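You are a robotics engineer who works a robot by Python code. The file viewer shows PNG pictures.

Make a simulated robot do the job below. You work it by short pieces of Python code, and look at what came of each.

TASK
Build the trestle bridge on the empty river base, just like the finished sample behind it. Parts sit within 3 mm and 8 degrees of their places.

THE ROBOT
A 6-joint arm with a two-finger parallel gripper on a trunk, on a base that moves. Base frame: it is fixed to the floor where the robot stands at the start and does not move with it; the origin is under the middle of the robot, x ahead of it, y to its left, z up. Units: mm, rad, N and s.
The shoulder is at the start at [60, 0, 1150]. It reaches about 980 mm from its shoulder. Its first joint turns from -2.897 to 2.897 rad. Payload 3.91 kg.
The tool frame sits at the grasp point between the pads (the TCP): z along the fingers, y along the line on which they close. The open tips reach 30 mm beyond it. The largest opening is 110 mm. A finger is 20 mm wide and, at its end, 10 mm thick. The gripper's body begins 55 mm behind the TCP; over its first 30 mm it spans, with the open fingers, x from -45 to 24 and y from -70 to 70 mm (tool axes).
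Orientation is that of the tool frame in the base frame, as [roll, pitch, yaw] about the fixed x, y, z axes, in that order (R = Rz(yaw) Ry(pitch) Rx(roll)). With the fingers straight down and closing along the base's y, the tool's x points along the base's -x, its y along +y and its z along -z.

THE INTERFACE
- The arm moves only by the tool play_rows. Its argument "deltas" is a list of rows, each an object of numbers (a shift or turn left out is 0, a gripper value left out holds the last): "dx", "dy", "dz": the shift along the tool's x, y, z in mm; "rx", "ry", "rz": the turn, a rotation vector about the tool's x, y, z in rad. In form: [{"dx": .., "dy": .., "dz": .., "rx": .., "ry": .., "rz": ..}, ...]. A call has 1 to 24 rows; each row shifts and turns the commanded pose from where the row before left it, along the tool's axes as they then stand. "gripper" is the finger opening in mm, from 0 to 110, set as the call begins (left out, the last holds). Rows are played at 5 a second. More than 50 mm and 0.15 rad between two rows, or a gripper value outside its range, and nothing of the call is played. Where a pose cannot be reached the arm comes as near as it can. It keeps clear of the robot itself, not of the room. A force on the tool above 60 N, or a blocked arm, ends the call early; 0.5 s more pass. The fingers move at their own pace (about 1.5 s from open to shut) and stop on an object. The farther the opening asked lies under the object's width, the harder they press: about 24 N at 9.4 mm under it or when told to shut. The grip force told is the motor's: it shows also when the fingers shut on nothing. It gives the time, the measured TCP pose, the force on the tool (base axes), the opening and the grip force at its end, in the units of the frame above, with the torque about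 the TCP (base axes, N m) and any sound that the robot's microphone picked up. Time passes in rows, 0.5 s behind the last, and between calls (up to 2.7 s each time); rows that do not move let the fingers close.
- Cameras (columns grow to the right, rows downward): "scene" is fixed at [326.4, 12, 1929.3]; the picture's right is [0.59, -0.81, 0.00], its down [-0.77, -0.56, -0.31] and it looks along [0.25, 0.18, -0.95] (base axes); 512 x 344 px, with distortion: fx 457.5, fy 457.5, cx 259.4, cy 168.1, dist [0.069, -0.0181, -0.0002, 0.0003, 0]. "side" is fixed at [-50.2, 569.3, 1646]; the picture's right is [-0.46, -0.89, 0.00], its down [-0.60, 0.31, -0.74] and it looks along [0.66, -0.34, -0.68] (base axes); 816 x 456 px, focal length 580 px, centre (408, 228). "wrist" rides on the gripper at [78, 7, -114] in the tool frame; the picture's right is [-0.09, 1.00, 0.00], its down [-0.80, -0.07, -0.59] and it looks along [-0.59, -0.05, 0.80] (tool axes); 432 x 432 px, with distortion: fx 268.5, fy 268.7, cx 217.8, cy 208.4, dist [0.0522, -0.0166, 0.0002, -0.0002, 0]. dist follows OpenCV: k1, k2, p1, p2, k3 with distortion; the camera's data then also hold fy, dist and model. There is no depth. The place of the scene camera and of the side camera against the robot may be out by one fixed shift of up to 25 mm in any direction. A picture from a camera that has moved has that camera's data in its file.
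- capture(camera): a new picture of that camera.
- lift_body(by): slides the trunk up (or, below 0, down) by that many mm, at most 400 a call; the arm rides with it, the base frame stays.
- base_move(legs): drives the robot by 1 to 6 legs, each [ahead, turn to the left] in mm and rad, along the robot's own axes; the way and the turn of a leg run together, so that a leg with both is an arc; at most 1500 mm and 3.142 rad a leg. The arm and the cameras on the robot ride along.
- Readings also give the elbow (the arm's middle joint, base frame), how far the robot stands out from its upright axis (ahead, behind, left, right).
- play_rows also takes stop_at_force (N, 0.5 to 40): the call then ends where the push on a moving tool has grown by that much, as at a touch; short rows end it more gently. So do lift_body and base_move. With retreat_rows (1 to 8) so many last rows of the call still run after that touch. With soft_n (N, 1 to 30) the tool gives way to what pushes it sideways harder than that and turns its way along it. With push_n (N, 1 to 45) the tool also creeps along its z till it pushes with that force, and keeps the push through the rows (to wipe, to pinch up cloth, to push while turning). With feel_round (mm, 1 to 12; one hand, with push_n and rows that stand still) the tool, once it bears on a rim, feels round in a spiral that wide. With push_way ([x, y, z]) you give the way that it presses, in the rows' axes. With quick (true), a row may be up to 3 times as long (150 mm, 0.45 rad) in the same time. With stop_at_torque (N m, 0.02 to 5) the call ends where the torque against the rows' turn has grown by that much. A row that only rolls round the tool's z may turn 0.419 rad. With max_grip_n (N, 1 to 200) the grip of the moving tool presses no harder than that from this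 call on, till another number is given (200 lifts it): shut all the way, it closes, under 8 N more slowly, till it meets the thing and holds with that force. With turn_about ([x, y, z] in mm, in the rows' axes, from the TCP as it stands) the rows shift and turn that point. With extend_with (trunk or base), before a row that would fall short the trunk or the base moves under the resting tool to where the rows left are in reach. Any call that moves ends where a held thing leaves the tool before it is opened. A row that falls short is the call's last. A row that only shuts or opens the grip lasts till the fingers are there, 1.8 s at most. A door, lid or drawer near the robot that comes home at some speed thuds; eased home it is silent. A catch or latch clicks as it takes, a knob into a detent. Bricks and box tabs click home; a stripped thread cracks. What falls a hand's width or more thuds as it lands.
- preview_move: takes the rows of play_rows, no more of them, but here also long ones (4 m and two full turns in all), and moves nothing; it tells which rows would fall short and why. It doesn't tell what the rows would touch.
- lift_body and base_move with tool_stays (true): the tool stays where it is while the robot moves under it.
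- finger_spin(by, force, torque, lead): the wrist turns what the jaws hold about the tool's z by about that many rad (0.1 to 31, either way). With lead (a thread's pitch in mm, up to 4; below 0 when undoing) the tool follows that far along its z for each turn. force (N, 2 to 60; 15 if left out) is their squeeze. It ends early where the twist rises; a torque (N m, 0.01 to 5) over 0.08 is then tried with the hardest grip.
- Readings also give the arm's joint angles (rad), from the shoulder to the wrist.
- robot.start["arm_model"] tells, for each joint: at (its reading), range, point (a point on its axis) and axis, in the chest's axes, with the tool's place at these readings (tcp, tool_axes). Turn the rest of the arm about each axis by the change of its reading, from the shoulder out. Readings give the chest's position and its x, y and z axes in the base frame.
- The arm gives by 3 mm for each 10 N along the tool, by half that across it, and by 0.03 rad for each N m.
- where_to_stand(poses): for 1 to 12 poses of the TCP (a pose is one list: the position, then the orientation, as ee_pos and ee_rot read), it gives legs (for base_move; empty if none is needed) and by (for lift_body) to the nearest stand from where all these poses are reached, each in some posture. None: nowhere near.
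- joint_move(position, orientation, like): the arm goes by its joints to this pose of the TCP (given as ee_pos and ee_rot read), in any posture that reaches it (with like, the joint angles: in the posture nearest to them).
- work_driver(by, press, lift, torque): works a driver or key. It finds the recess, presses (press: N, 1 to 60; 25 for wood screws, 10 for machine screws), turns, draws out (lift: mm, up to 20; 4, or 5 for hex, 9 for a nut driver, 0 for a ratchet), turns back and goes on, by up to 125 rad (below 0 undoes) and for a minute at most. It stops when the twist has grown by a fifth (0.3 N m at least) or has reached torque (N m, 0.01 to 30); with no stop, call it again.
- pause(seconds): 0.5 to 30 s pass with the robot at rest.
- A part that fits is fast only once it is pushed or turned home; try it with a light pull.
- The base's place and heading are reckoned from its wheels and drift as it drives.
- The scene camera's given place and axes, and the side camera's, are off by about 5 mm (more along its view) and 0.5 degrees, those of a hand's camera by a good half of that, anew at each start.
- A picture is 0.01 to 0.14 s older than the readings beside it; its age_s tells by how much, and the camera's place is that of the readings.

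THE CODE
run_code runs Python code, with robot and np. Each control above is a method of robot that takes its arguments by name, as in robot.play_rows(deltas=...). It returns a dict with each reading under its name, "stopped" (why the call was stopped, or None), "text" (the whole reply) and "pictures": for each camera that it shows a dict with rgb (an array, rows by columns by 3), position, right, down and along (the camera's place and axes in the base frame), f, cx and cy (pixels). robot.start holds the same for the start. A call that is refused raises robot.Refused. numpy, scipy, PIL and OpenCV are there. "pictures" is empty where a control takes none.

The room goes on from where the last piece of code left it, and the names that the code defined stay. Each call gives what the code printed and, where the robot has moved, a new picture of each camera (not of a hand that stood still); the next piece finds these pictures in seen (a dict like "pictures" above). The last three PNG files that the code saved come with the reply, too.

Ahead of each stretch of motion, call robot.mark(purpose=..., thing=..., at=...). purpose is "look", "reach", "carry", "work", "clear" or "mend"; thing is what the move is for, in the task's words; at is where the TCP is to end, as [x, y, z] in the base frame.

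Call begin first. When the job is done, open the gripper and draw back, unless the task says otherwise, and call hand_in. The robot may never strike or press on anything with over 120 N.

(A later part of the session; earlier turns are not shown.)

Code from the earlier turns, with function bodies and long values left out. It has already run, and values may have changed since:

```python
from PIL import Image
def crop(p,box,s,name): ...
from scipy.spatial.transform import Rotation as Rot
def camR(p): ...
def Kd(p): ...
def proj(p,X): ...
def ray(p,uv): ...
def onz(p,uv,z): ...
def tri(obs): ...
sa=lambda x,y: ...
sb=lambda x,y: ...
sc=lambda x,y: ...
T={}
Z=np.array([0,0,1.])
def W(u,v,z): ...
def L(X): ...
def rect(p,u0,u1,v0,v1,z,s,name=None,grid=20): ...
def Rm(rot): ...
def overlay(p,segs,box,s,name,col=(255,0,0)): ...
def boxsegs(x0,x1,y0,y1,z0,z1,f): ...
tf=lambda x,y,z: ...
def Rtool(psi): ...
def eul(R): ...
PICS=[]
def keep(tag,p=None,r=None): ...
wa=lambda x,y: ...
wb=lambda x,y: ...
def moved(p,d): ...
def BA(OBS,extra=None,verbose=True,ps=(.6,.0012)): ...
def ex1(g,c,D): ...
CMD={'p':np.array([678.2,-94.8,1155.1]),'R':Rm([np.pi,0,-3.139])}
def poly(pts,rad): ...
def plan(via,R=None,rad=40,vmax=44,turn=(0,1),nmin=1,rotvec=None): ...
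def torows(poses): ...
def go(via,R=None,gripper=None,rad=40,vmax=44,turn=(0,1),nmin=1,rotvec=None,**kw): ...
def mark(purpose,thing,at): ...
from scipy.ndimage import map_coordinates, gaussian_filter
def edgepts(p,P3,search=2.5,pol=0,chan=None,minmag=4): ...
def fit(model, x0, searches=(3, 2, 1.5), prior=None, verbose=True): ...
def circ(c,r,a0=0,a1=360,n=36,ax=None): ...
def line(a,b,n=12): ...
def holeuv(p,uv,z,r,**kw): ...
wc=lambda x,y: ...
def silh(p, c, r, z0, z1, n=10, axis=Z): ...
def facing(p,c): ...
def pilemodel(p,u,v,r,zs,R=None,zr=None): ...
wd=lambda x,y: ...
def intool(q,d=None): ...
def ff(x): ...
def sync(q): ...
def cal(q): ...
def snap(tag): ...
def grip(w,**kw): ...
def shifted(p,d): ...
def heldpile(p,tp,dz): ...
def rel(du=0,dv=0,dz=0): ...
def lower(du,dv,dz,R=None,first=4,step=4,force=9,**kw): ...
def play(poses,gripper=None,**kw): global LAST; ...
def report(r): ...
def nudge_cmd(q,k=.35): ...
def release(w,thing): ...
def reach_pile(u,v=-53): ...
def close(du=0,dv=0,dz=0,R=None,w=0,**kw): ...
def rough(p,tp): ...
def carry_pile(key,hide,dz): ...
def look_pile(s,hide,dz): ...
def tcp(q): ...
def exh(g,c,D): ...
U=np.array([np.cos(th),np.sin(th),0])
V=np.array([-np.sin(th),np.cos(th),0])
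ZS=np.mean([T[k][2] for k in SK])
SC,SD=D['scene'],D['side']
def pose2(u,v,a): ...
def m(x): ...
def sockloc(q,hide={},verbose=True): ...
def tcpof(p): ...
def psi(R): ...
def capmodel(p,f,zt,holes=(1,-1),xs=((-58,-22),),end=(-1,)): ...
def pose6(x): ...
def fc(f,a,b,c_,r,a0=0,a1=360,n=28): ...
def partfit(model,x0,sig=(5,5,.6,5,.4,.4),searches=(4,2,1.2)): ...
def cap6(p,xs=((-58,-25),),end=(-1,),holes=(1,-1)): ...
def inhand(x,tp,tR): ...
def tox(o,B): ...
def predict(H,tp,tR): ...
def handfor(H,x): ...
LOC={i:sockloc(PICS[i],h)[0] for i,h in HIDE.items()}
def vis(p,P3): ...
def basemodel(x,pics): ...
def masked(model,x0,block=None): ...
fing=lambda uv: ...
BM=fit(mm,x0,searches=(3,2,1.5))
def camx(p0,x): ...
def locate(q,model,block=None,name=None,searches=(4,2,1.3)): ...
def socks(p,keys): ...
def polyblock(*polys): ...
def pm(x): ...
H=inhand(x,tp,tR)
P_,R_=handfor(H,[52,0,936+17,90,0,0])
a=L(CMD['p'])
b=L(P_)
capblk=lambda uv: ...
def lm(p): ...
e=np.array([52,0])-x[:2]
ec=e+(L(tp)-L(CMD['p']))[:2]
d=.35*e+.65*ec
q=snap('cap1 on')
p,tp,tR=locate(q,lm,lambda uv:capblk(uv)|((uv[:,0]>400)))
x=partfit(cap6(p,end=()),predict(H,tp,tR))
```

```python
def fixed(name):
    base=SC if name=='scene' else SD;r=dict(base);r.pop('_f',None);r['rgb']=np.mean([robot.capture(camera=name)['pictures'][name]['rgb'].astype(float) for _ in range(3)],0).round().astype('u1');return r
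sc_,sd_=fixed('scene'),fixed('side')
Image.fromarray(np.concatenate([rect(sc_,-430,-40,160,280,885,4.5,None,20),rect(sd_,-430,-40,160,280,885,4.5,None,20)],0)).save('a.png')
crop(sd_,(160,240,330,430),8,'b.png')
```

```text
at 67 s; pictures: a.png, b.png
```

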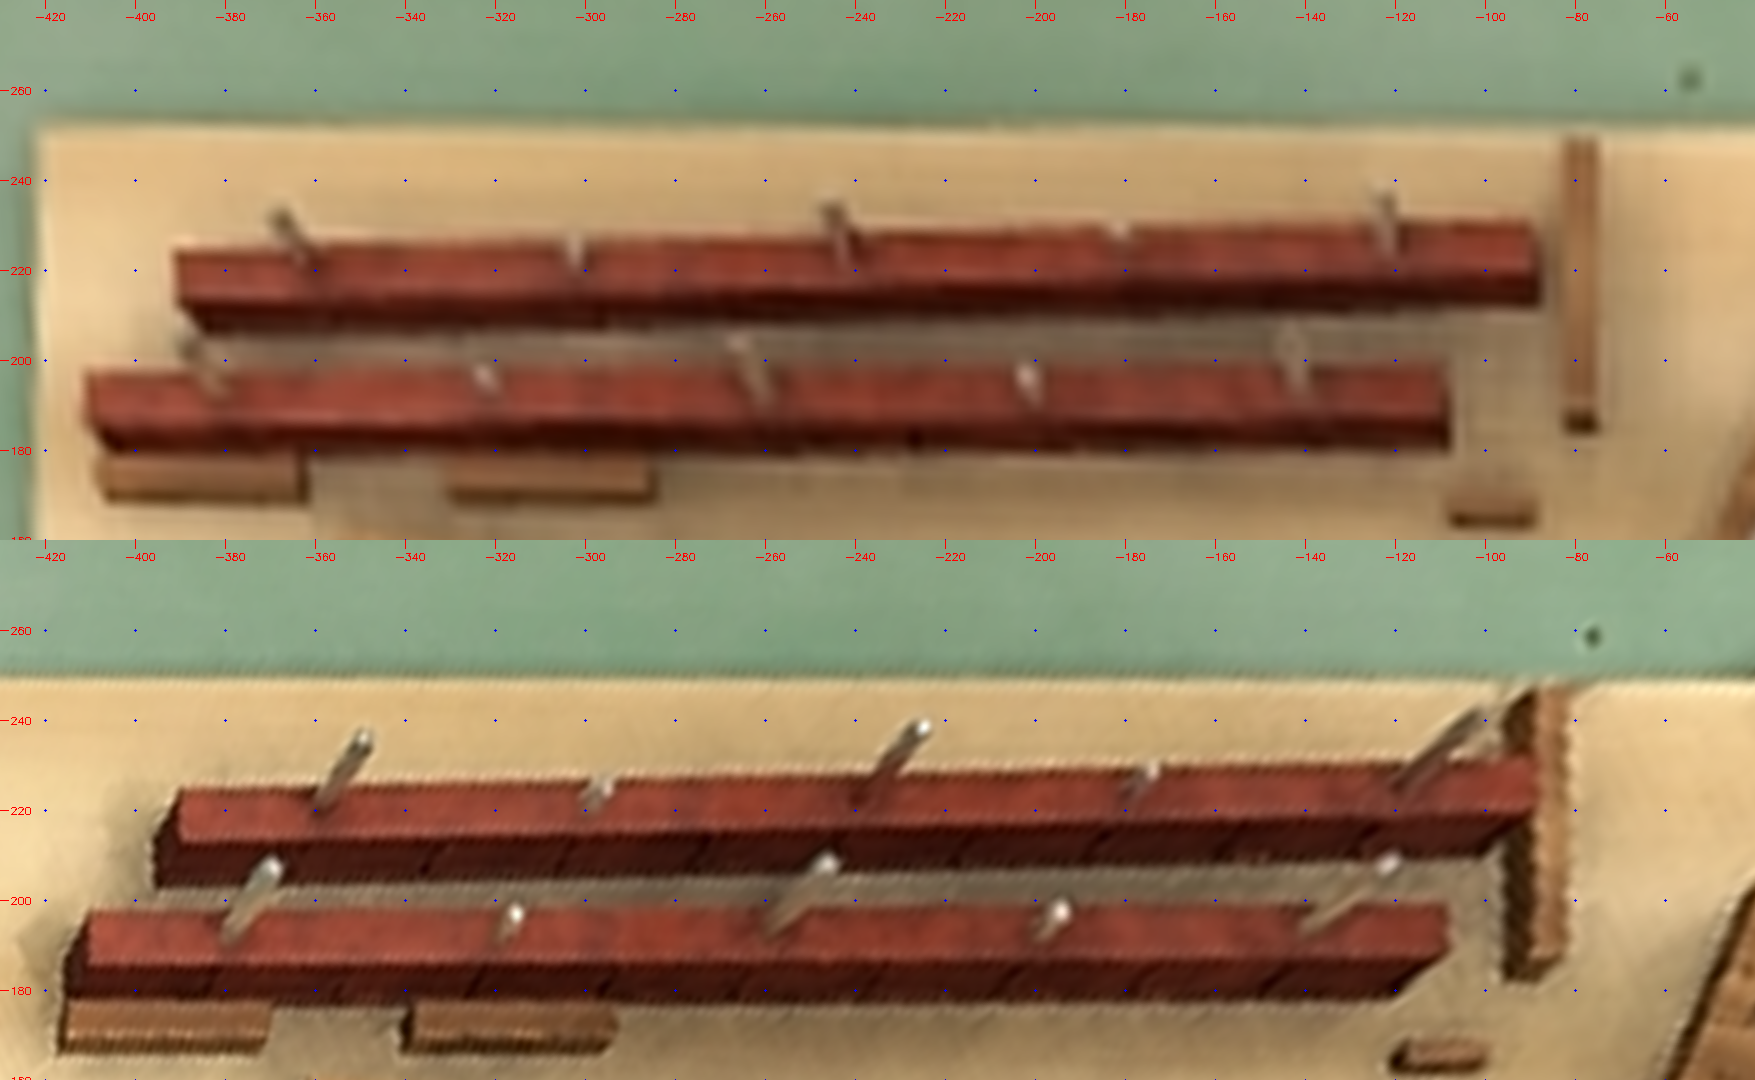

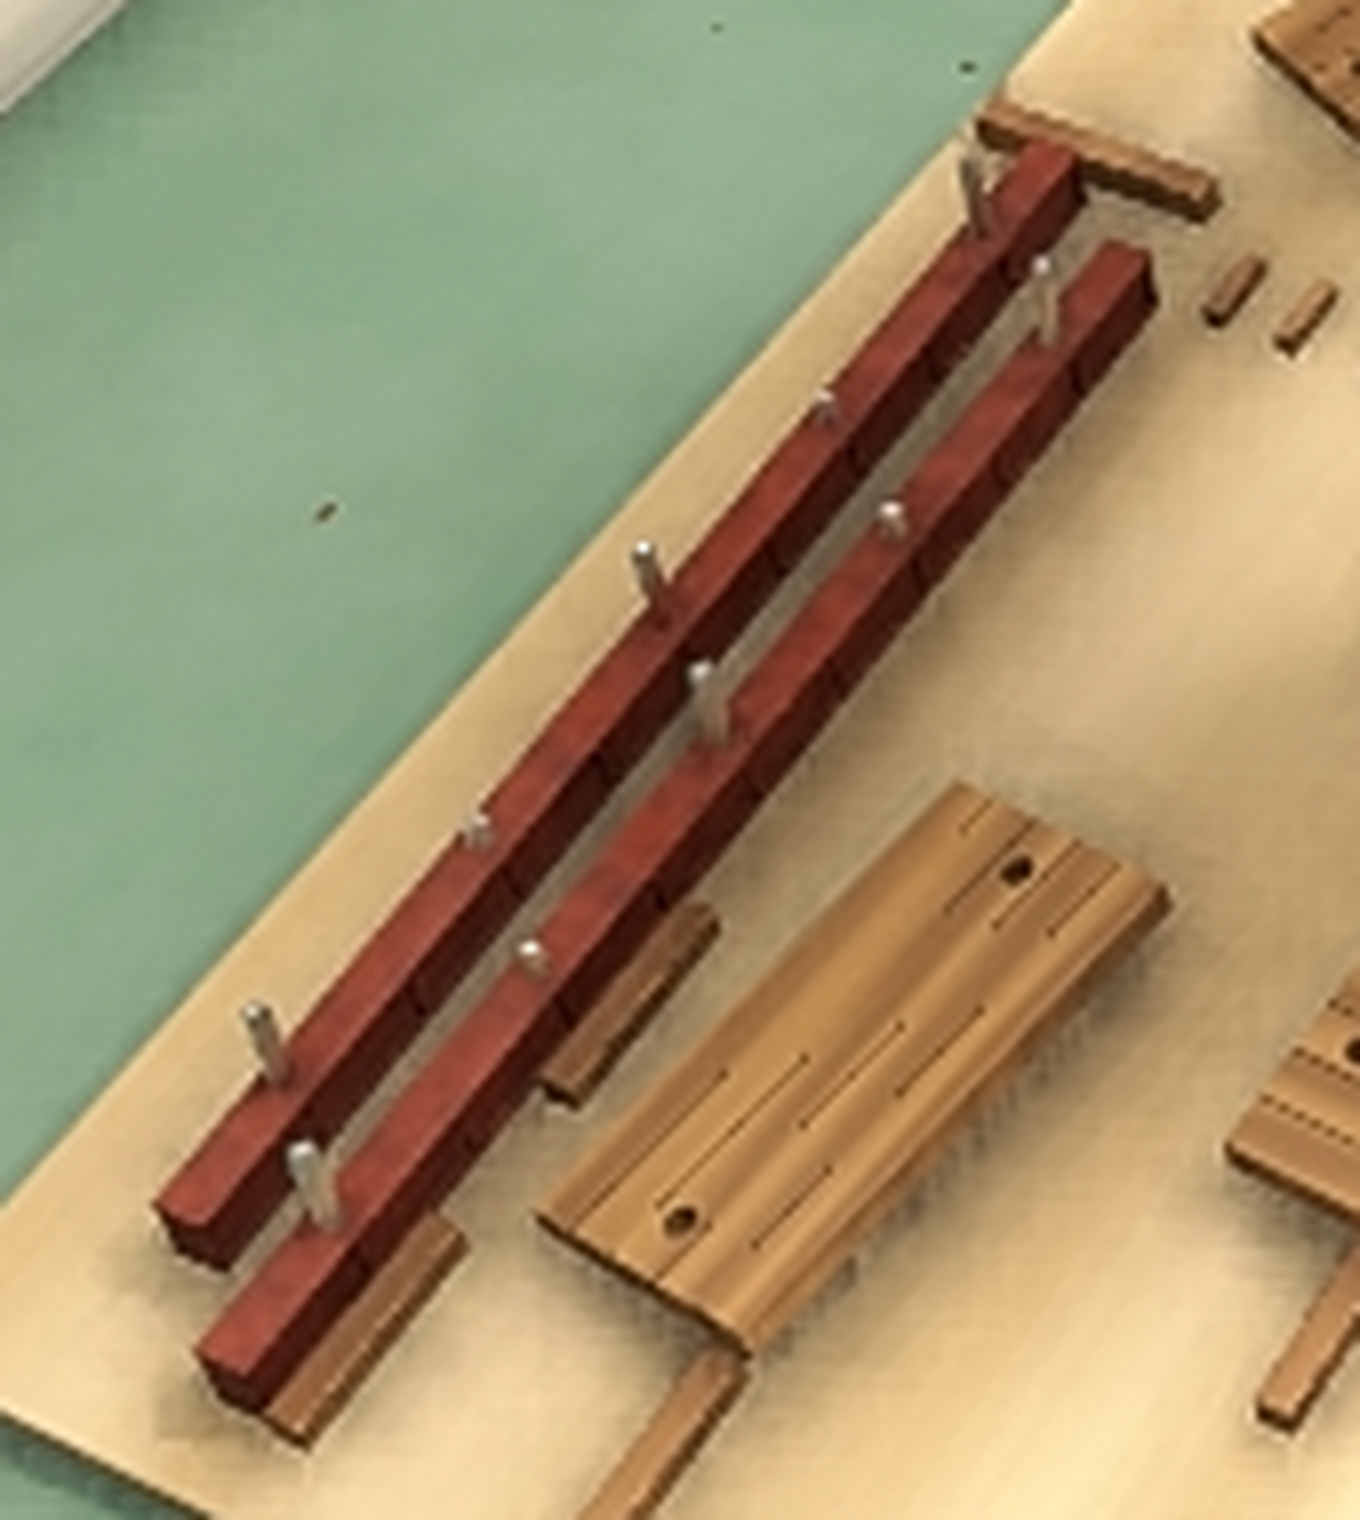

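```python
release(27,'cap beam');CMD['p']=rel(0,0,0)
a=L(CMD['p'])
mark('reach','stringer',W(-240,222,901))
go([W(a[0],a[1],1010),W(-240,222,1010),W(-240,222,932)],Rtool(181.3),rad=[40,50],turn=(.12,.85))
q=snap('strF pre');p=cal(q);tp,tR=tcp(q)
crop(q,(80,0,380,250),5,'a.png')
```

```text
t 69.0 ee [ 51.25  10.73 954.2 ] err [-0.91  1.05  1.42] mrad [-1.99  3.6  -1.28] F [-0.09 -0.44  0.1 ] M [ 0.01  0.01 -0.03] open 26.8 0.1 trunk 35.0 ['mean force: [-0.54, -0.02, 0.46]']
t 73.0 ee [-241.5   223.22  931.1 ] err [-1.5   1.22 -0.9 ] mrad [ 2.74 -5.93  4.16] F [-0.72  0.06  0.3 ] M [ 0.07 -0.01  0.04] open 26.8 0.1 trunk 35.0 []
pic 29 strF pre tcp [-241.39  222.31  933.01] err [-1.39  0.31  1.01] mrad [ 2.37 -6.64  3.81]
at 73 s; pictures: scene, wrist, side, a.png
```

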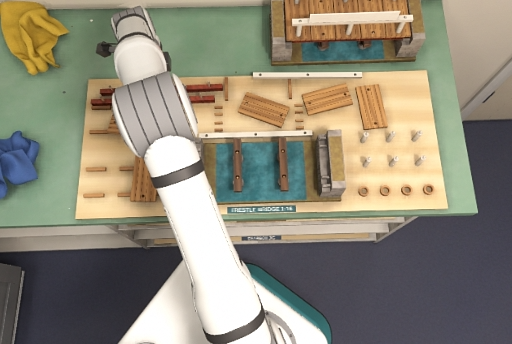

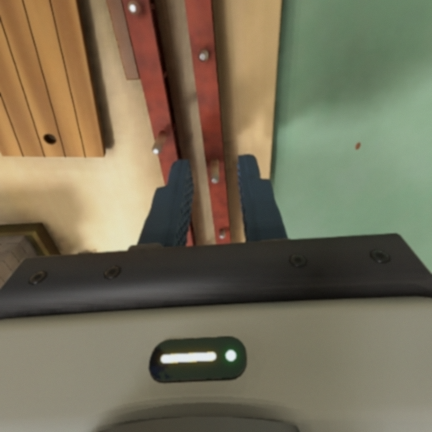

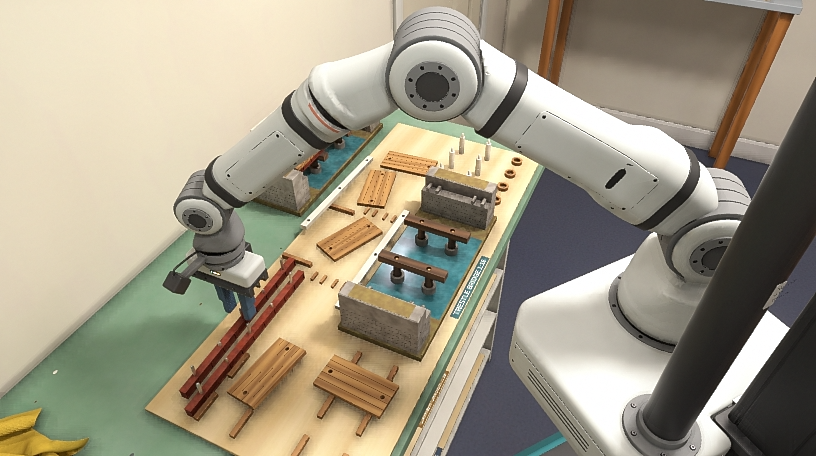

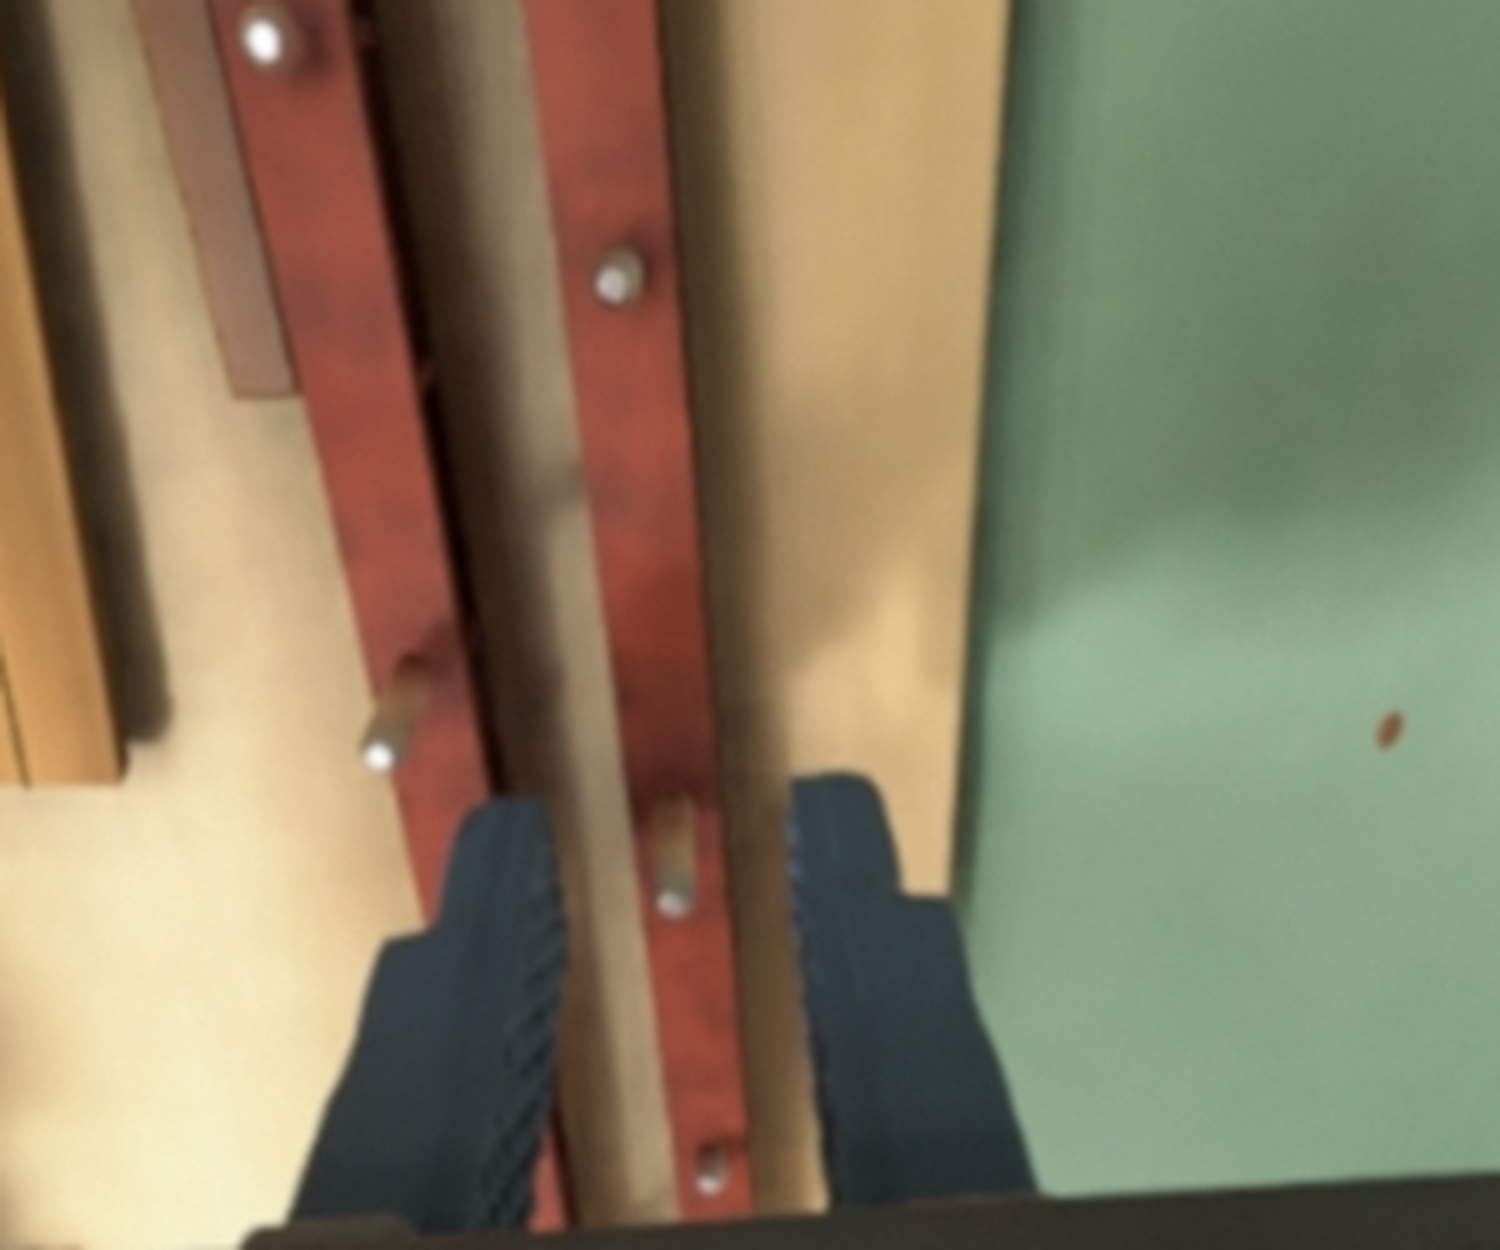

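```python
we=lambda x,y:(80+x/5-.5,y/5-.5)
def str6(p,lo=-78,hi=55,w=6,skip=None):
    def m(f):
        return [(p,line(f(lo,s*w,0),f(hi,s*w,0),40),dict(chan=[1,-1.2,0],minmag=5)) for s in(1,-1)]
    return m
for nm,x0,hi in(('F',[-240,222,1.3],55),('N',[-260,192.3,.3],5)):
    x=fit(lambda x:str6(p,-75 if nm=='F' else -55,hi,x[3])(pose6([x[0]*0+x0[0],x[1],884.5,x[2],0,0])),x0+[6],searches=(4,2,1.2))
for nm,uv in(('Fs-',we(612,283)),('Fl',we(672,901)),('Fs+',we(708,1180)),('Ns-',we(262,40)),('Nl',we(379,756))):
    print(nm,[L(onz(p,uv,z)[0]) for z in ((890,892,894) if 's' in nm else (906,909,912))])
print(L(tp),psi(tR))
```

```text
fit [-240.    222.18    1.49    6.2 ] n 80 of 80 rms 0.19
fit [-260.    192.      1.15    6.32] n 74 of 80 rms 0.39
Fs- [array([-299.7 ,  220.11,  890.  ]), array([-299.97,  220.22,  892.  ]), array([-300.23,  220.33,  894.  ])]
Fl [array([-237.55,  221.86,  906.  ]), array([-239.33,  222.01,  909.  ]), array([-241.12,  222.16,  912.  ])]
Fs+ [array([-177.32,  223.15,  890.  ]), array([-179.16,  223.22,  892.  ]), array([-181.01,  223.29,  894.  ])]
Ns- [array([-320.34,  190.27,  890.  ]), array([-320.34,  190.76,  892.  ]), array([-320.34,  191.26,  894.  ])]
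Nl [array([-258.11,  190.73,  906.  ]), array([-259.45,  191.55,  909.  ]), array([-260.8 ,  192.37,  912.  ])]
[-241.39  222.31  933.01] 181.51773134583462
at 73 s; pictures: none, as the robot has not moved
```

```python
CMD['R']=Rot.from_rotvec((1.2*U-3*V+1.5*Z)*1e-3).as_matrix()@CMD['R'];CMD['p']=rel(-.5,0,.3)
go([W(-240,222.15,901.5)],Rtool(181.45),gripper=19.5,vmax=12)
grip(0)
q=snap('strF held');p=cal(q);tp,tR=tcp(q)
def blob(p,uv,r=4.5):
    # centre of a grey pin tip against the red beam
    im=p['rgb'].astype(float);g=gaussian_filter(im[...,2],.6);uv=np.array(uv,float)
    for _ in range(4):
        x0,y0=np.round(uv).astype(int);yy,xx=np.mgrid[max(y0-8,0):y0+9,x0-8:x0+9];m=np.hypot(xx-uv[0],yy-uv[1])<=r;v=g[yy,xx]*m
        w=np.clip(v-(.55*v.max()+.45*g[yy,xx][m].min()),0,None);uv=np.array([(w*xx).sum(),(w*yy).sum()])/w.sum()
    return uv
def strfit(p,x0,pins=(-60,0),hi=-15,name='a.png',sig=(3,3,.4,3,.3,.25)):
    x0=np.array(x0,float);x=partfit(str6(p,-78,hi,6.15),x0,sig=sig);f=pose6(x);du=[];sg=[]
    for s in pins:
        h=25.4 if s%120==0 else 8.2;uv=blob(p,proj(p,f(s,0,h))[0]);X=onz(p,uv,f(s,0,h)[2])[0];d=f.B.T@(X-f(s,0,h));du.append(d);sg.append([X]);print('pin',s,uv,d)
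    x[:2]+=np.array([f.B[:,0]@U,f.B[:,0]@V])*du[0][0];f=pose6(x);print('stringer',x)
    overlay(p,p.get('segs',[])+[k[1] for k in str6(p,-78,hi,6.15)(f)]+[(fc(f,s,0,25.4 if s%120==0 else 8.2,1.5),(0,0,255)) for s in(-60,0,60)],(0,0,432,250),3.5,name)
    return x
x=strfit(p,[-240,222.15,884.7,1.48,0,0]);H=inhand(x,tp,tR);print(H[0],Rot.from_matrix(H[1]).as_euler('xyz',degrees=True))
```

```text
t 74.3 ee [-240.29  222.01  899.6 ] err [-0.29 -0.14 -1.9 ] mrad [ 1.49  4.04 -0.47] F [ 0.24 -0.18 -0.2 ] M [-0.    0.01 -0.01] open 19.9 0.1 trunk 35.0 []
t 74.8 ee [-240.65  220.9   898.6 ] err [-0.65 -1.25 -2.9 ] mrad [ 1.49  4.04 -0.47] F [-0.99 -0.62 -0.6 ] M [-0.01 -0.01 -0.01] open 11.6 24.7 trunk 35.0 ['mean force: [0.01, 0.11, 0.06]']
pic 30 strF held tcp [-241.36  221.76  900.26] err [-1.36 -0.39 -1.24] mrad [0.01 3.13 2.28]
fit [-239.98  222.04  884.94    1.61   -0.02    0.07] n 86 of 80 rms 0.19
pin -60 [198.76  65.06] [-1.58 -0.39 -0.  ]
pin 0 [214.33 212.08] [-1.62  0.13 -0.  ]
stringer [-241.56  221.99  884.94    1.61   -0.02    0.07]
[ 0.14  0.23 15.31] [179.98   0.11 179.97]
at 75 s; pictures: scene, wrist, side, a.png
```

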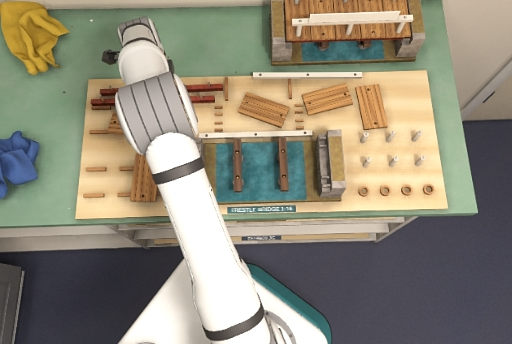

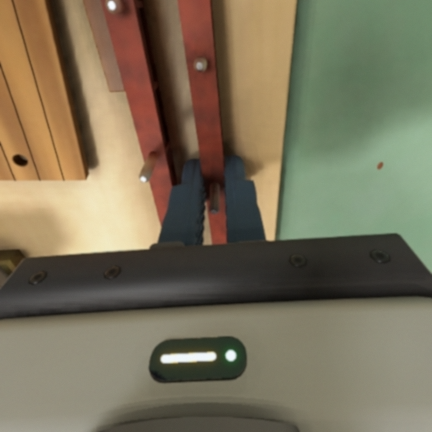

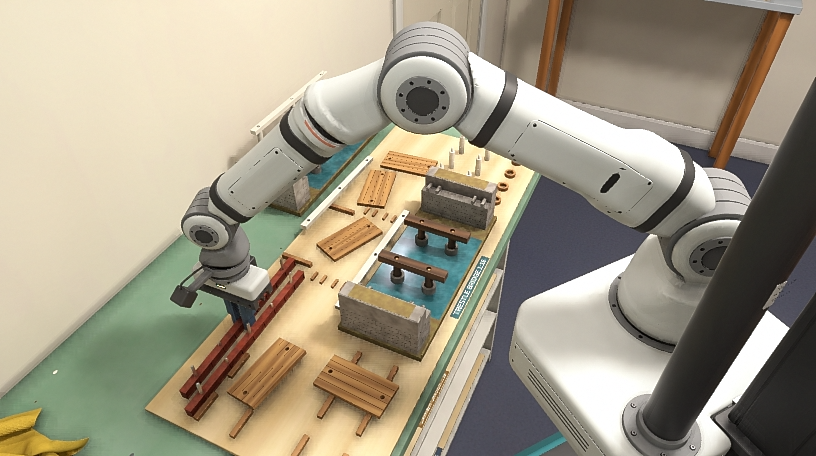

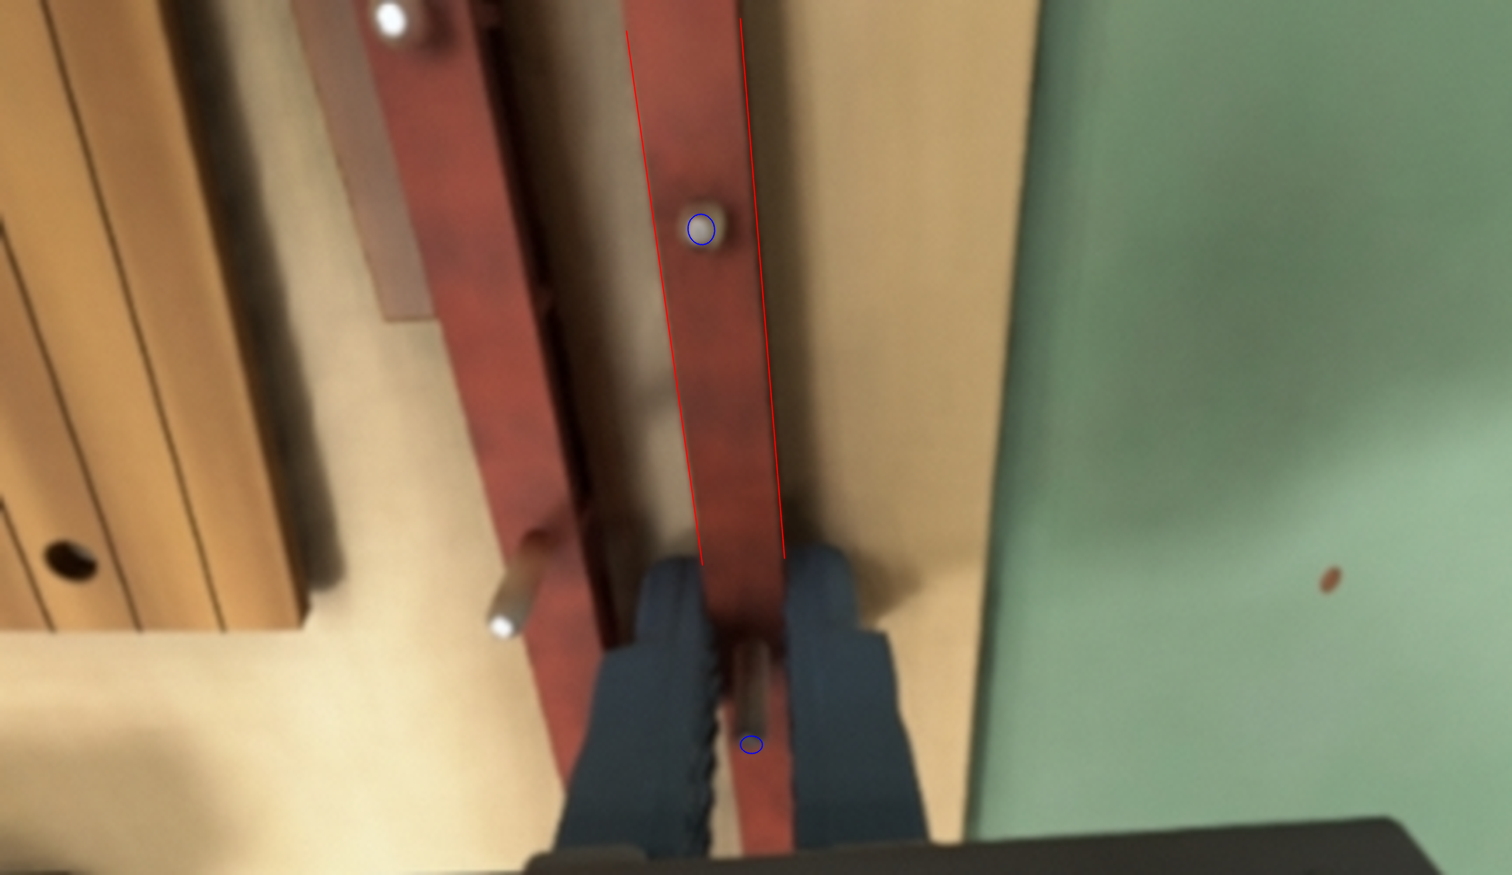

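```python
P_,R_=handfor(H,[0,-46,984,0,0,0]);a=L(CMD['p']);b=L(P_);print(b,psi(R_))
mark('carry','stringer',P_-32*Z)
go([W(a[0],a[1],1022),W(b[0],b[1],1022),P_],Rtool(psi(R_)),rad=[55,24],turn=(.25,.8))
q=snap('strF over')
def capsm(p,su=(-1,1),vs=((-58,58),),holes=True):
    M=[]
    for s in su:
        u0,v0=CAPS[s]
        if holes:M+=[(p,circ(W(u0,v0+30*b,935.8),4.25,n=20)) for b in(1,-1)]
    return M
CAPS={-1:(-52,.7),1:(52.1,.4)}
crop(q,(0,0,432,250),3.5,'a.png')
```

```text
[  0.17 -46.24 999.31] 179.96889344426899
t 78.0 ee [ -0.04 -45.52 997.2 ] err [-0.2   0.72 -2.11] mrad [-6.6   2.99  3.4 ] F [-0.33 -0.25 -0.7 ] M [ 0.02 -0.01  0.  ] open 11.1 23.6 trunk 35.0 []
pic 31 strF over tcp [ -0.15 -45.32 998.23] err [-0.32  0.92 -1.08] mrad [-5.04  2.64  2.87]
at 78 s; pictures: scene, wrist, side, a.png
```

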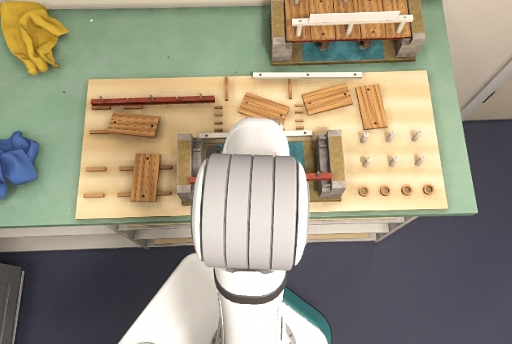

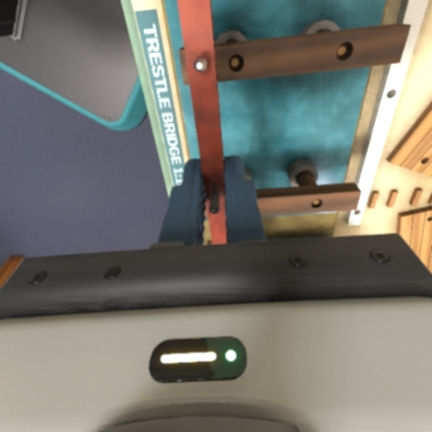

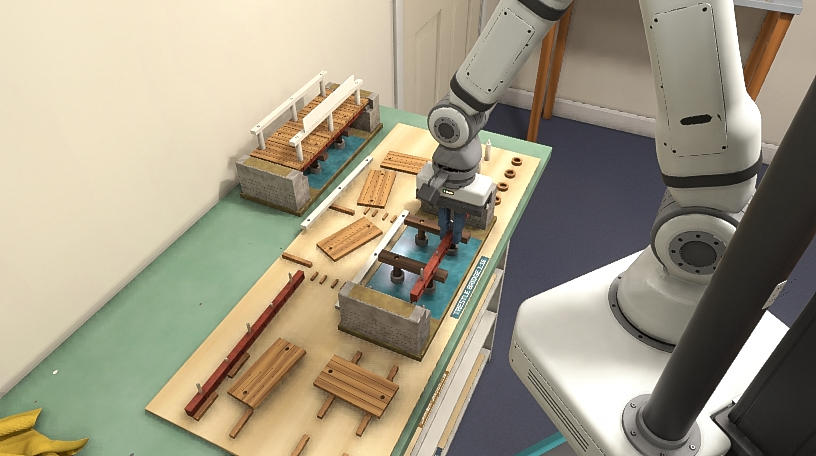

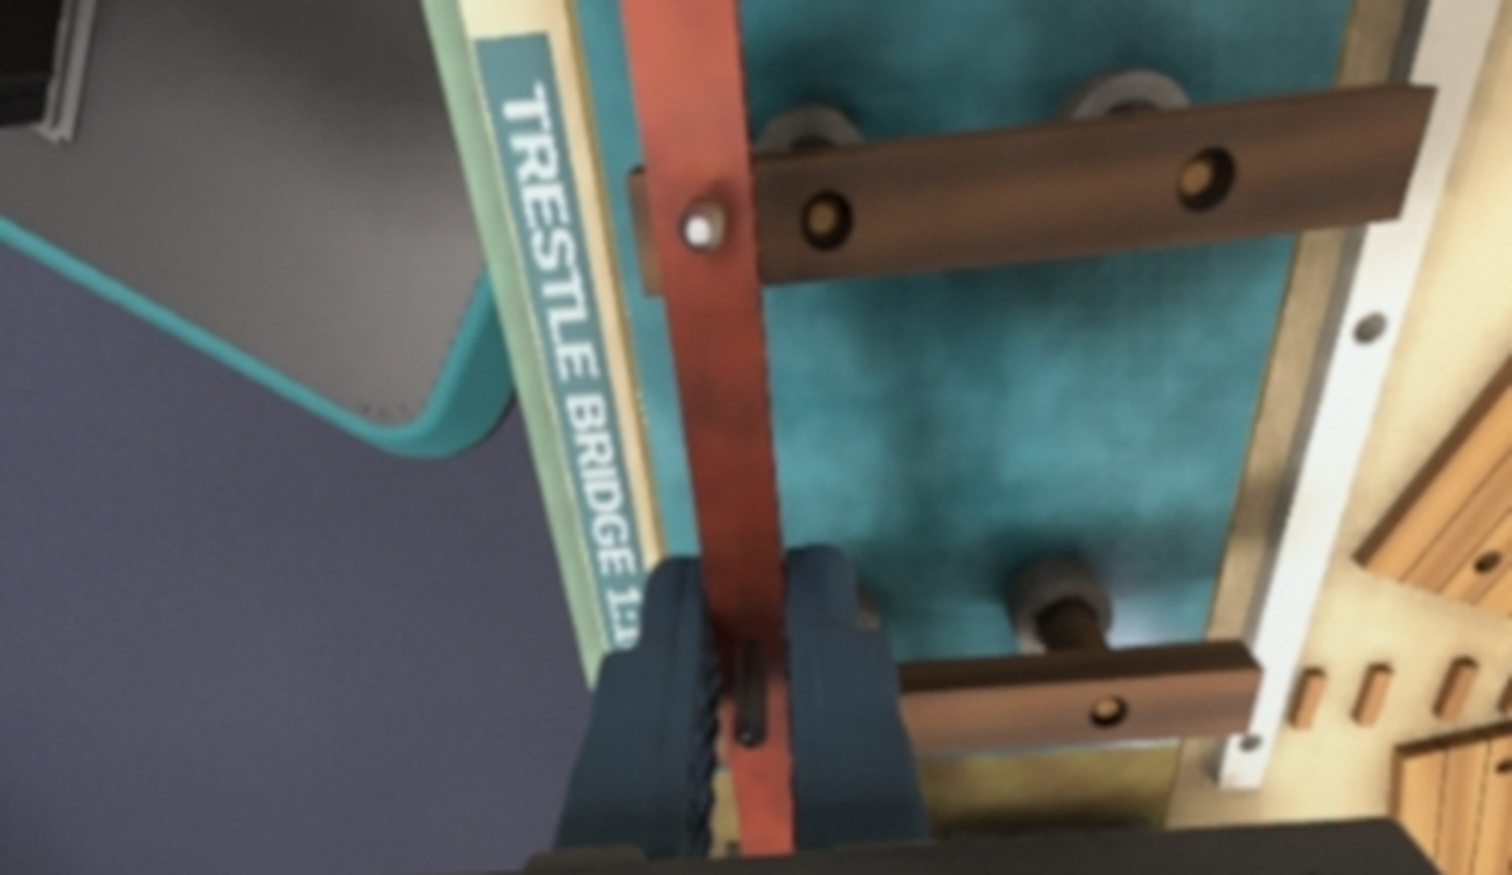

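```python
LOC[27]=locate(PICS[27],lm,lambda uv:capblk(uv)|((uv[:,0]>390)))[0]
LOC[23]=locate(PICS[23],lambda p:basemodel(BM,{0:p})+socks(p,{'sockNR':80,'sockFR':80}),capblk)[0]
x=partfit(cap6(LOC[27],xs=(),end=()),[-52,.8,935.8,90,0,0],sig=(3,3,.1,2,.1,.1));CAPS[-1]=tuple(x[:2])
def ribs(x):
    M=[];vi,vo,hw,zr=x[:4]
    for i,su,sv in((19,-1,-1),(10,-1,1),(14,1,-1),(23,-1,-1),(27,1,-1),(27,1,1),(6,1,1)):
        for vv in(vi,vo):
            for e in(1,-1):M.append((LOC[i],line(W(su*139,sv*vv+e*hw,zr),W(su*149,sv*vv+e*hw,zr),6),dict(chan=[.33,.33,.33],minmag=5)))
    return M
x=fit(masked(ribs,[36,56,3,942.5]),[36,56,3,942.5],searches=(2.5,1.5))
def lm2(p):
    M=[(p,line(W(-100,s*72.47,882.13),W(100,s*72.47,882.13),50),dict(chan=[1,0,-1],minmag=15)) for s in(1,-1)]
    return M+capsm(p)+[(p,circ(W(-52,30*b,ZS),12.6,140,220,10),dict(chan=[1,0,0],minmag=10)) for b in(1,-1)]+[(p,circ(T[k],3.05,n=16)) for k in('railN_M','railN_R')]
strblk=lambda uv:fing(uv)|((uv[:,0]>174+uv[:,1]*.14)&(uv[:,0]<215+uv[:,1]*.07))
p,tp,tR=locate(PICS[31],lm2,lambda uv:strblk(uv)|((uv[:,1]>22)&(uv[:,1]<68)&(uv[:,0]>365))|((uv[:,1]>180)&(uv[:,0]>335)&(uv[:,0]<350)))
print(L(tp),psi(tR),L(CMD['p']));print(predict(H,tp,tR))
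x=strfit(p,predict(H,tp,tR))
sd_=fixed('side');f=pose6(x)
overlay(sd_,[[f(-150,-6,0),f(-150,6,0),f(-150,6,-16),f(-150,-6,-16),f(-150,-6,0),f(0,-6,0)]],(380,200,500,330),8,'b.png');
```

```text
fit [ 0.15 -0.18  0.01 -1.21  0.1  -1.8 ] n 119 of 113 rms 0.12
fit [ 0.89 -0.94  0.31  0.82 -0.87 -1.62] n 137 of 133 rms 0.13
fit [-51.67   1.1  935.72  89.99   0.     0.38] n 60 of 56 rms 0.27
fit [ 36.57  55.62   2.9  943.41] n 146 of 153 rms 0.43
fit [-0.19  0.41 -0.69 -2.15 -1.21 -0.28] n 165 of 163 rms 0.31
[ -0.2  -45.19 997.65] 180.1170516773812 [  0.17 -46.24 999.31]
[ -0.36 -45.06 982.34   0.15  -0.43  -0.02]
fit [ -0.41 -45.18 982.17   0.11  -0.42   0.36] n 85 of 80 rms 0.23
pin -60 [199.    65.44] [ 0.09 -0.21 -0.  ]
pin 0 [213.01 217.01] [ 2.91 -0.68  0.01]
stringer [ -0.32 -45.18 982.17   0.11  -0.42   0.36]
at 78 s; pictures: a.png, b.png
```

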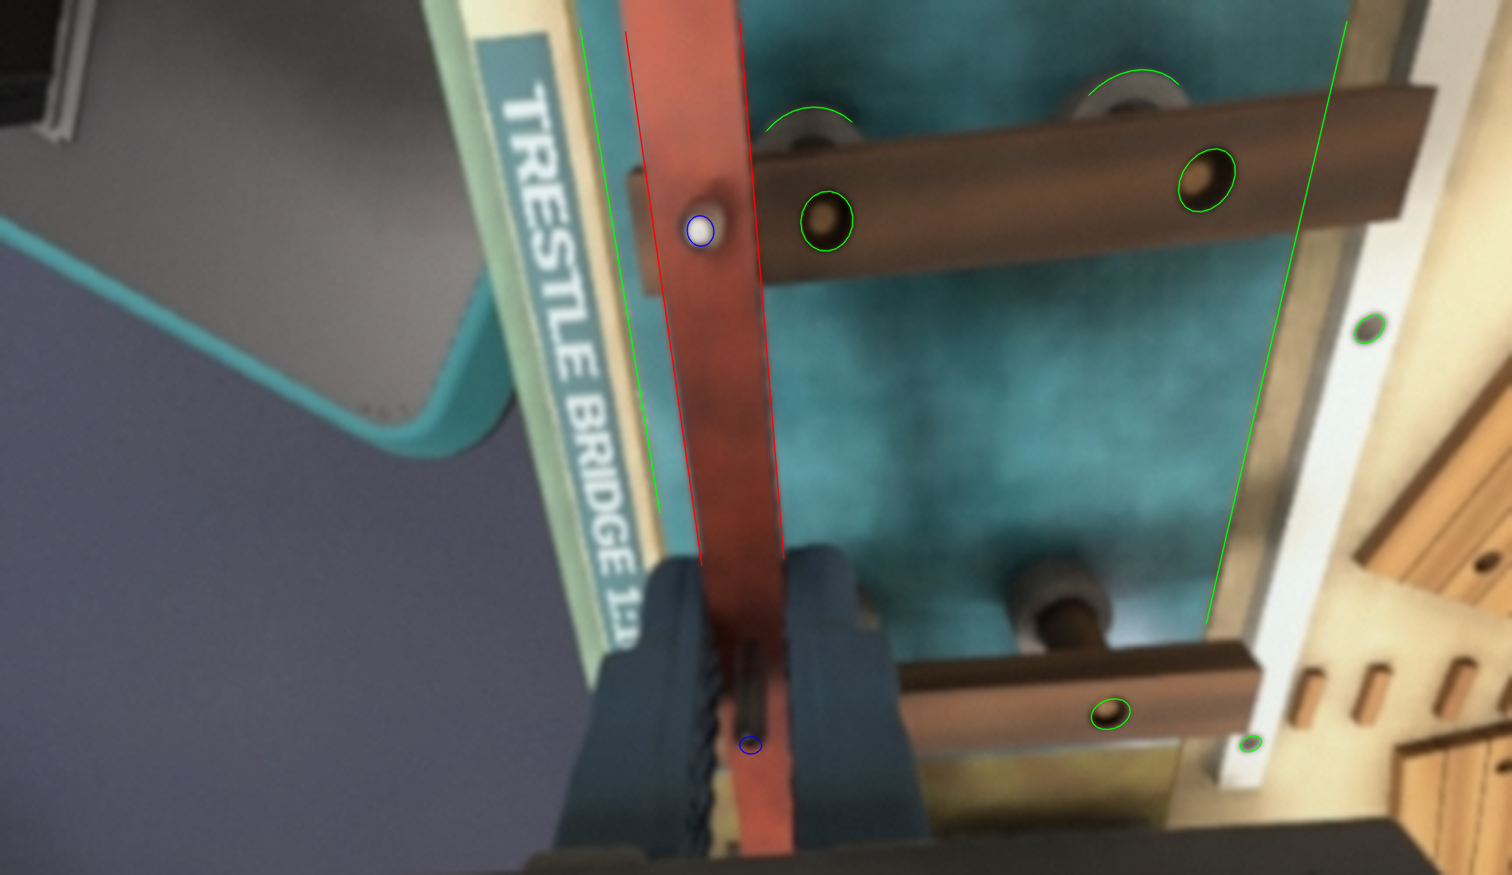

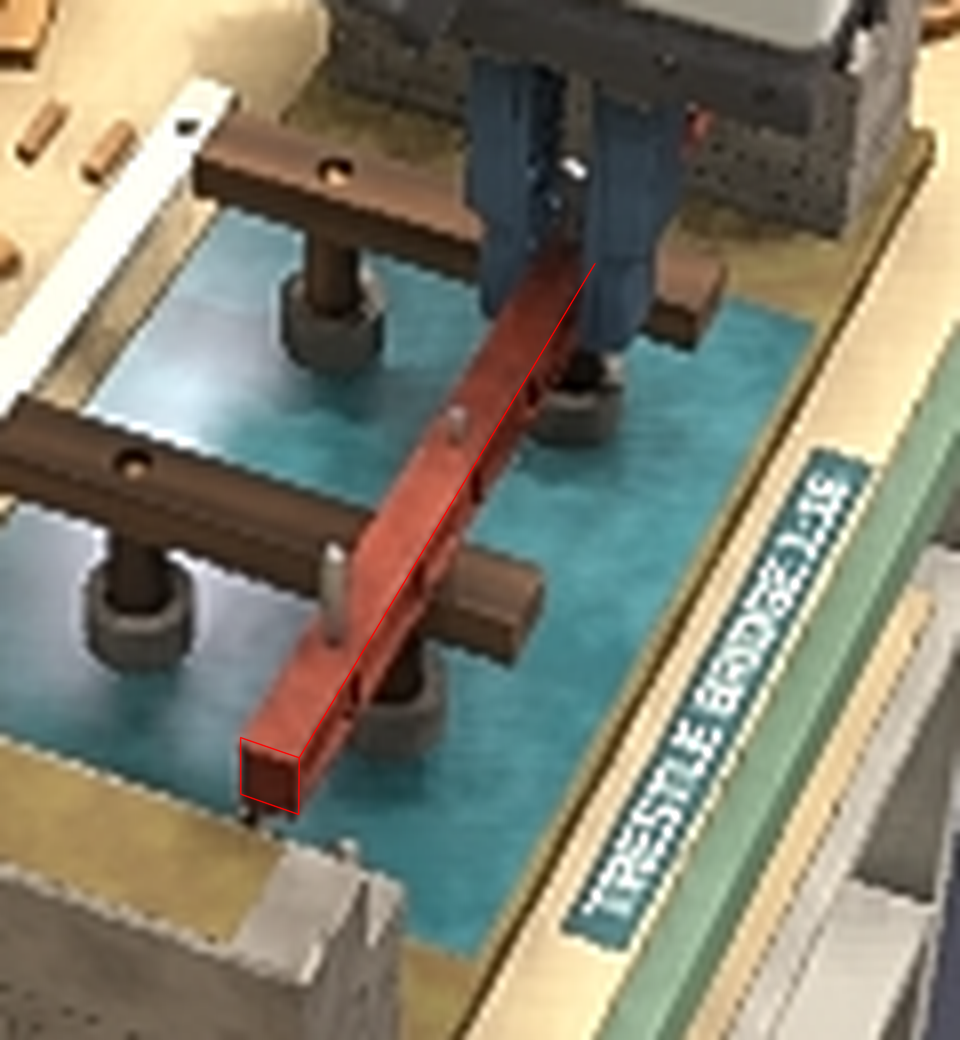

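```python
R_=Rot.from_rotvec((3*U-1*Z)*1e-3).as_matrix()@CMD['R']
lower(.15,-.2,20.5,R=R_,first=4,step=4.5,force=5)
q=snap('strF low')
p,tp,tR=locate(q,lm2,lambda uv:strblk(uv)|((uv[:,1]>22)&(uv[:,1]<75)&(uv[:,0]>365))|((uv[:,1]>190)&(uv[:,0]>335)&(uv[:,0]<365)))
print(L(tp),psi(tR),L(CMD['p']));x=strfit(p,predict(H,tp,tR),pins=(-60,))
```

```text
t 79.6 ee [  0.06 -45.72 977.1 ] err [-0.26  0.72 -1.71] mrad [2.59 4.   4.38] F [ 0.02 -0.78 -1.  ] M [ 0.   -0.01  0.  ] open 11.1 23.7 trunk 35.0 []
pic 32 strF low tcp [  0.59 -46.9  977.75] err [ 0.27 -0.46 -1.07] mrad [2.85 4.02 3.02]
fit [-0.33  0.9   0.16 -3.36 -2.93  0.24] n 140 of 146 rms 0.35
[  0.59 -46.37 978.16] 180.09778994339322 [  0.32 -46.44 978.81]
fit [  0.38 -46.19 962.77   0.1    0.13   0.71] n 86 of 80 rms 0.27
pin -60 [199.    65.51] [-0.   -0.19  0.  ]
stringer [  0.38 -46.19 962.77   0.1    0.13   0.71]
at 80 s; pictures: scene, wrist, side, a.png
```

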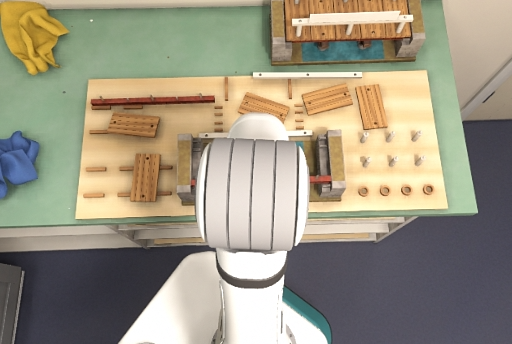

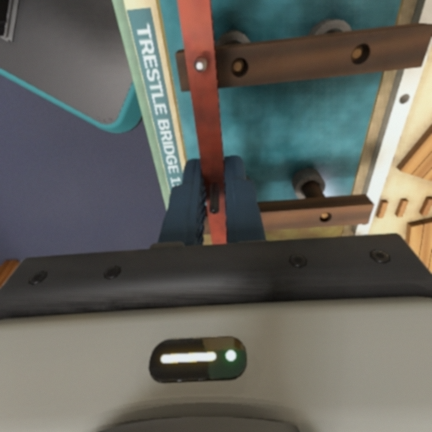

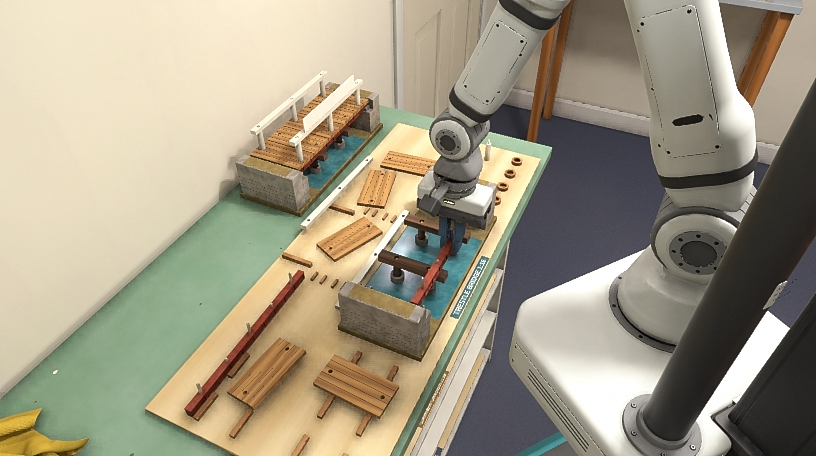

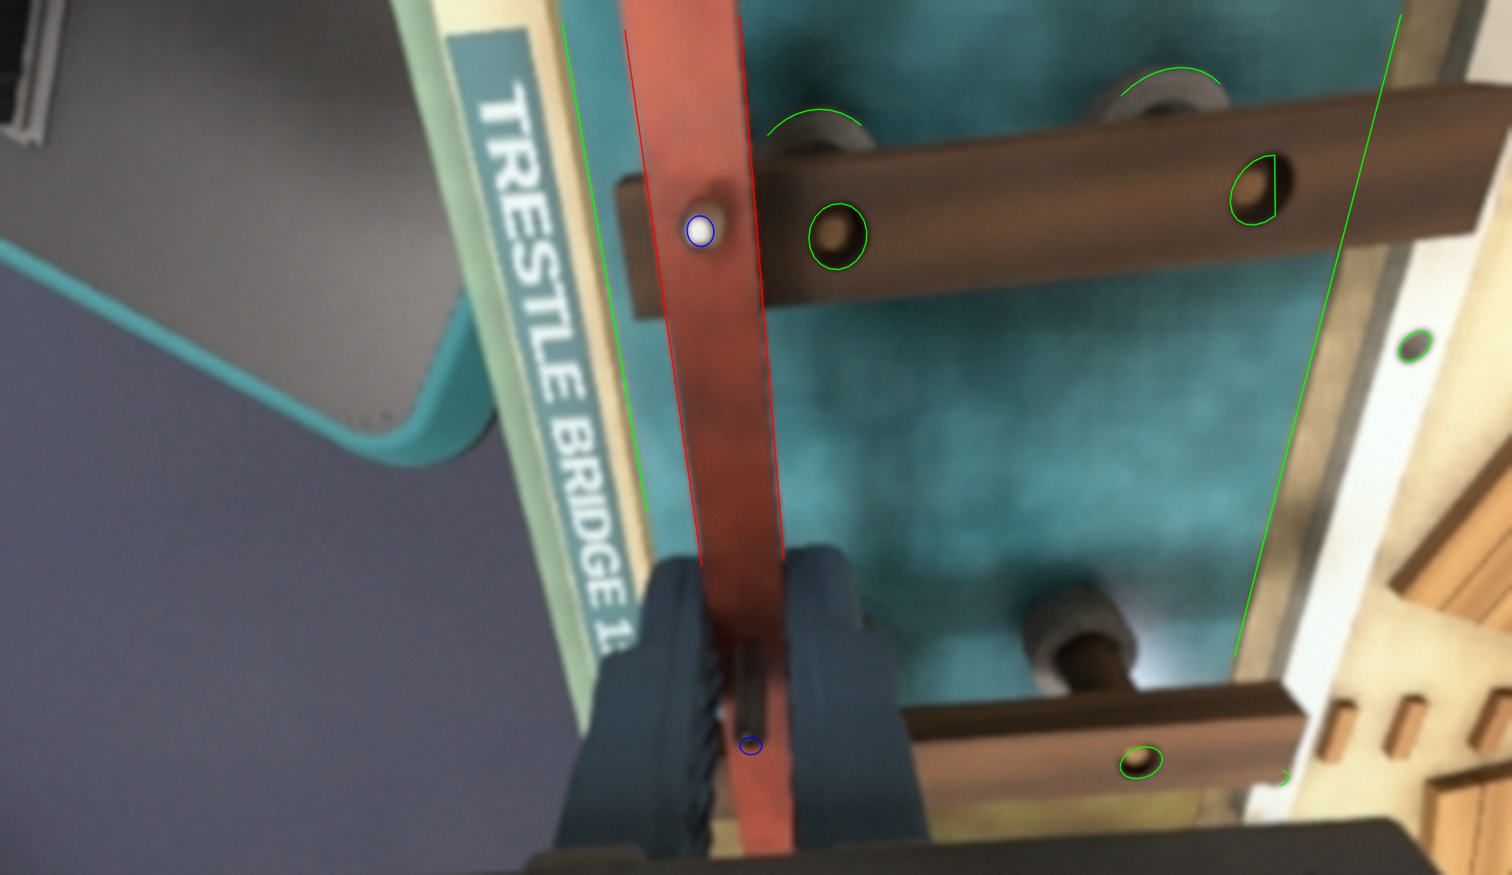

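```python
lower(-.3,.15,13.5,first=2.5,step=2.5,force=7)
q=snap('strF on')
p,tp,tR=locate(q,lm2,lambda uv:strblk(uv)|((uv[:,1]>22)&(uv[:,1]<78)&(uv[:,0]>385))|((uv[:,1]>195)&(uv[:,0]>340)))
print(L(tp),psi(tR),L(CMD['p']));x=strfit(p,predict(H,tp,tR),pins=(-60,));STRN=x
```

```text
t 81.4 ee [  1.14 -45.8  967.7 ] err [1.12 0.49 2.39] mrad [2.59 3.   3.38] F [-0.7  -0.09  2.4 ] M [ 0.01 -0.36 -0.12] open 11.2 24.0 trunk 35.0 ["stopped in row 6: the force on the tool changed by as much as was asked; the commanded pose now lies on the row's line, as far along as the tool got"]
cmd now [  0.02 -46.29 968.69]
pic 33 strF on tcp [ -1.56 -46.02 968.63] err [-1.58  0.27 -0.06] mrad [2.04 3.   2.59]
fit [ 2.1  -0.   -0.11 -2.09 -0.86  0.02] n 127 of 135 rms 0.33
[  0.64 -46.26 968.61] 180.06133374523756 [  0.02 -46.29 968.69]
fit [  0.49 -46.04 953.32   0.08   0.14   1.05] n 86 of 80 rms 0.3
pin -60 [198.99  65.53] [-0.18 -0.18 -0.  ]
stringer [  0.32 -46.04 953.32   0.08   0.14   1.05]
at 81 s; pictures: scene, wrist, side, a.png
```

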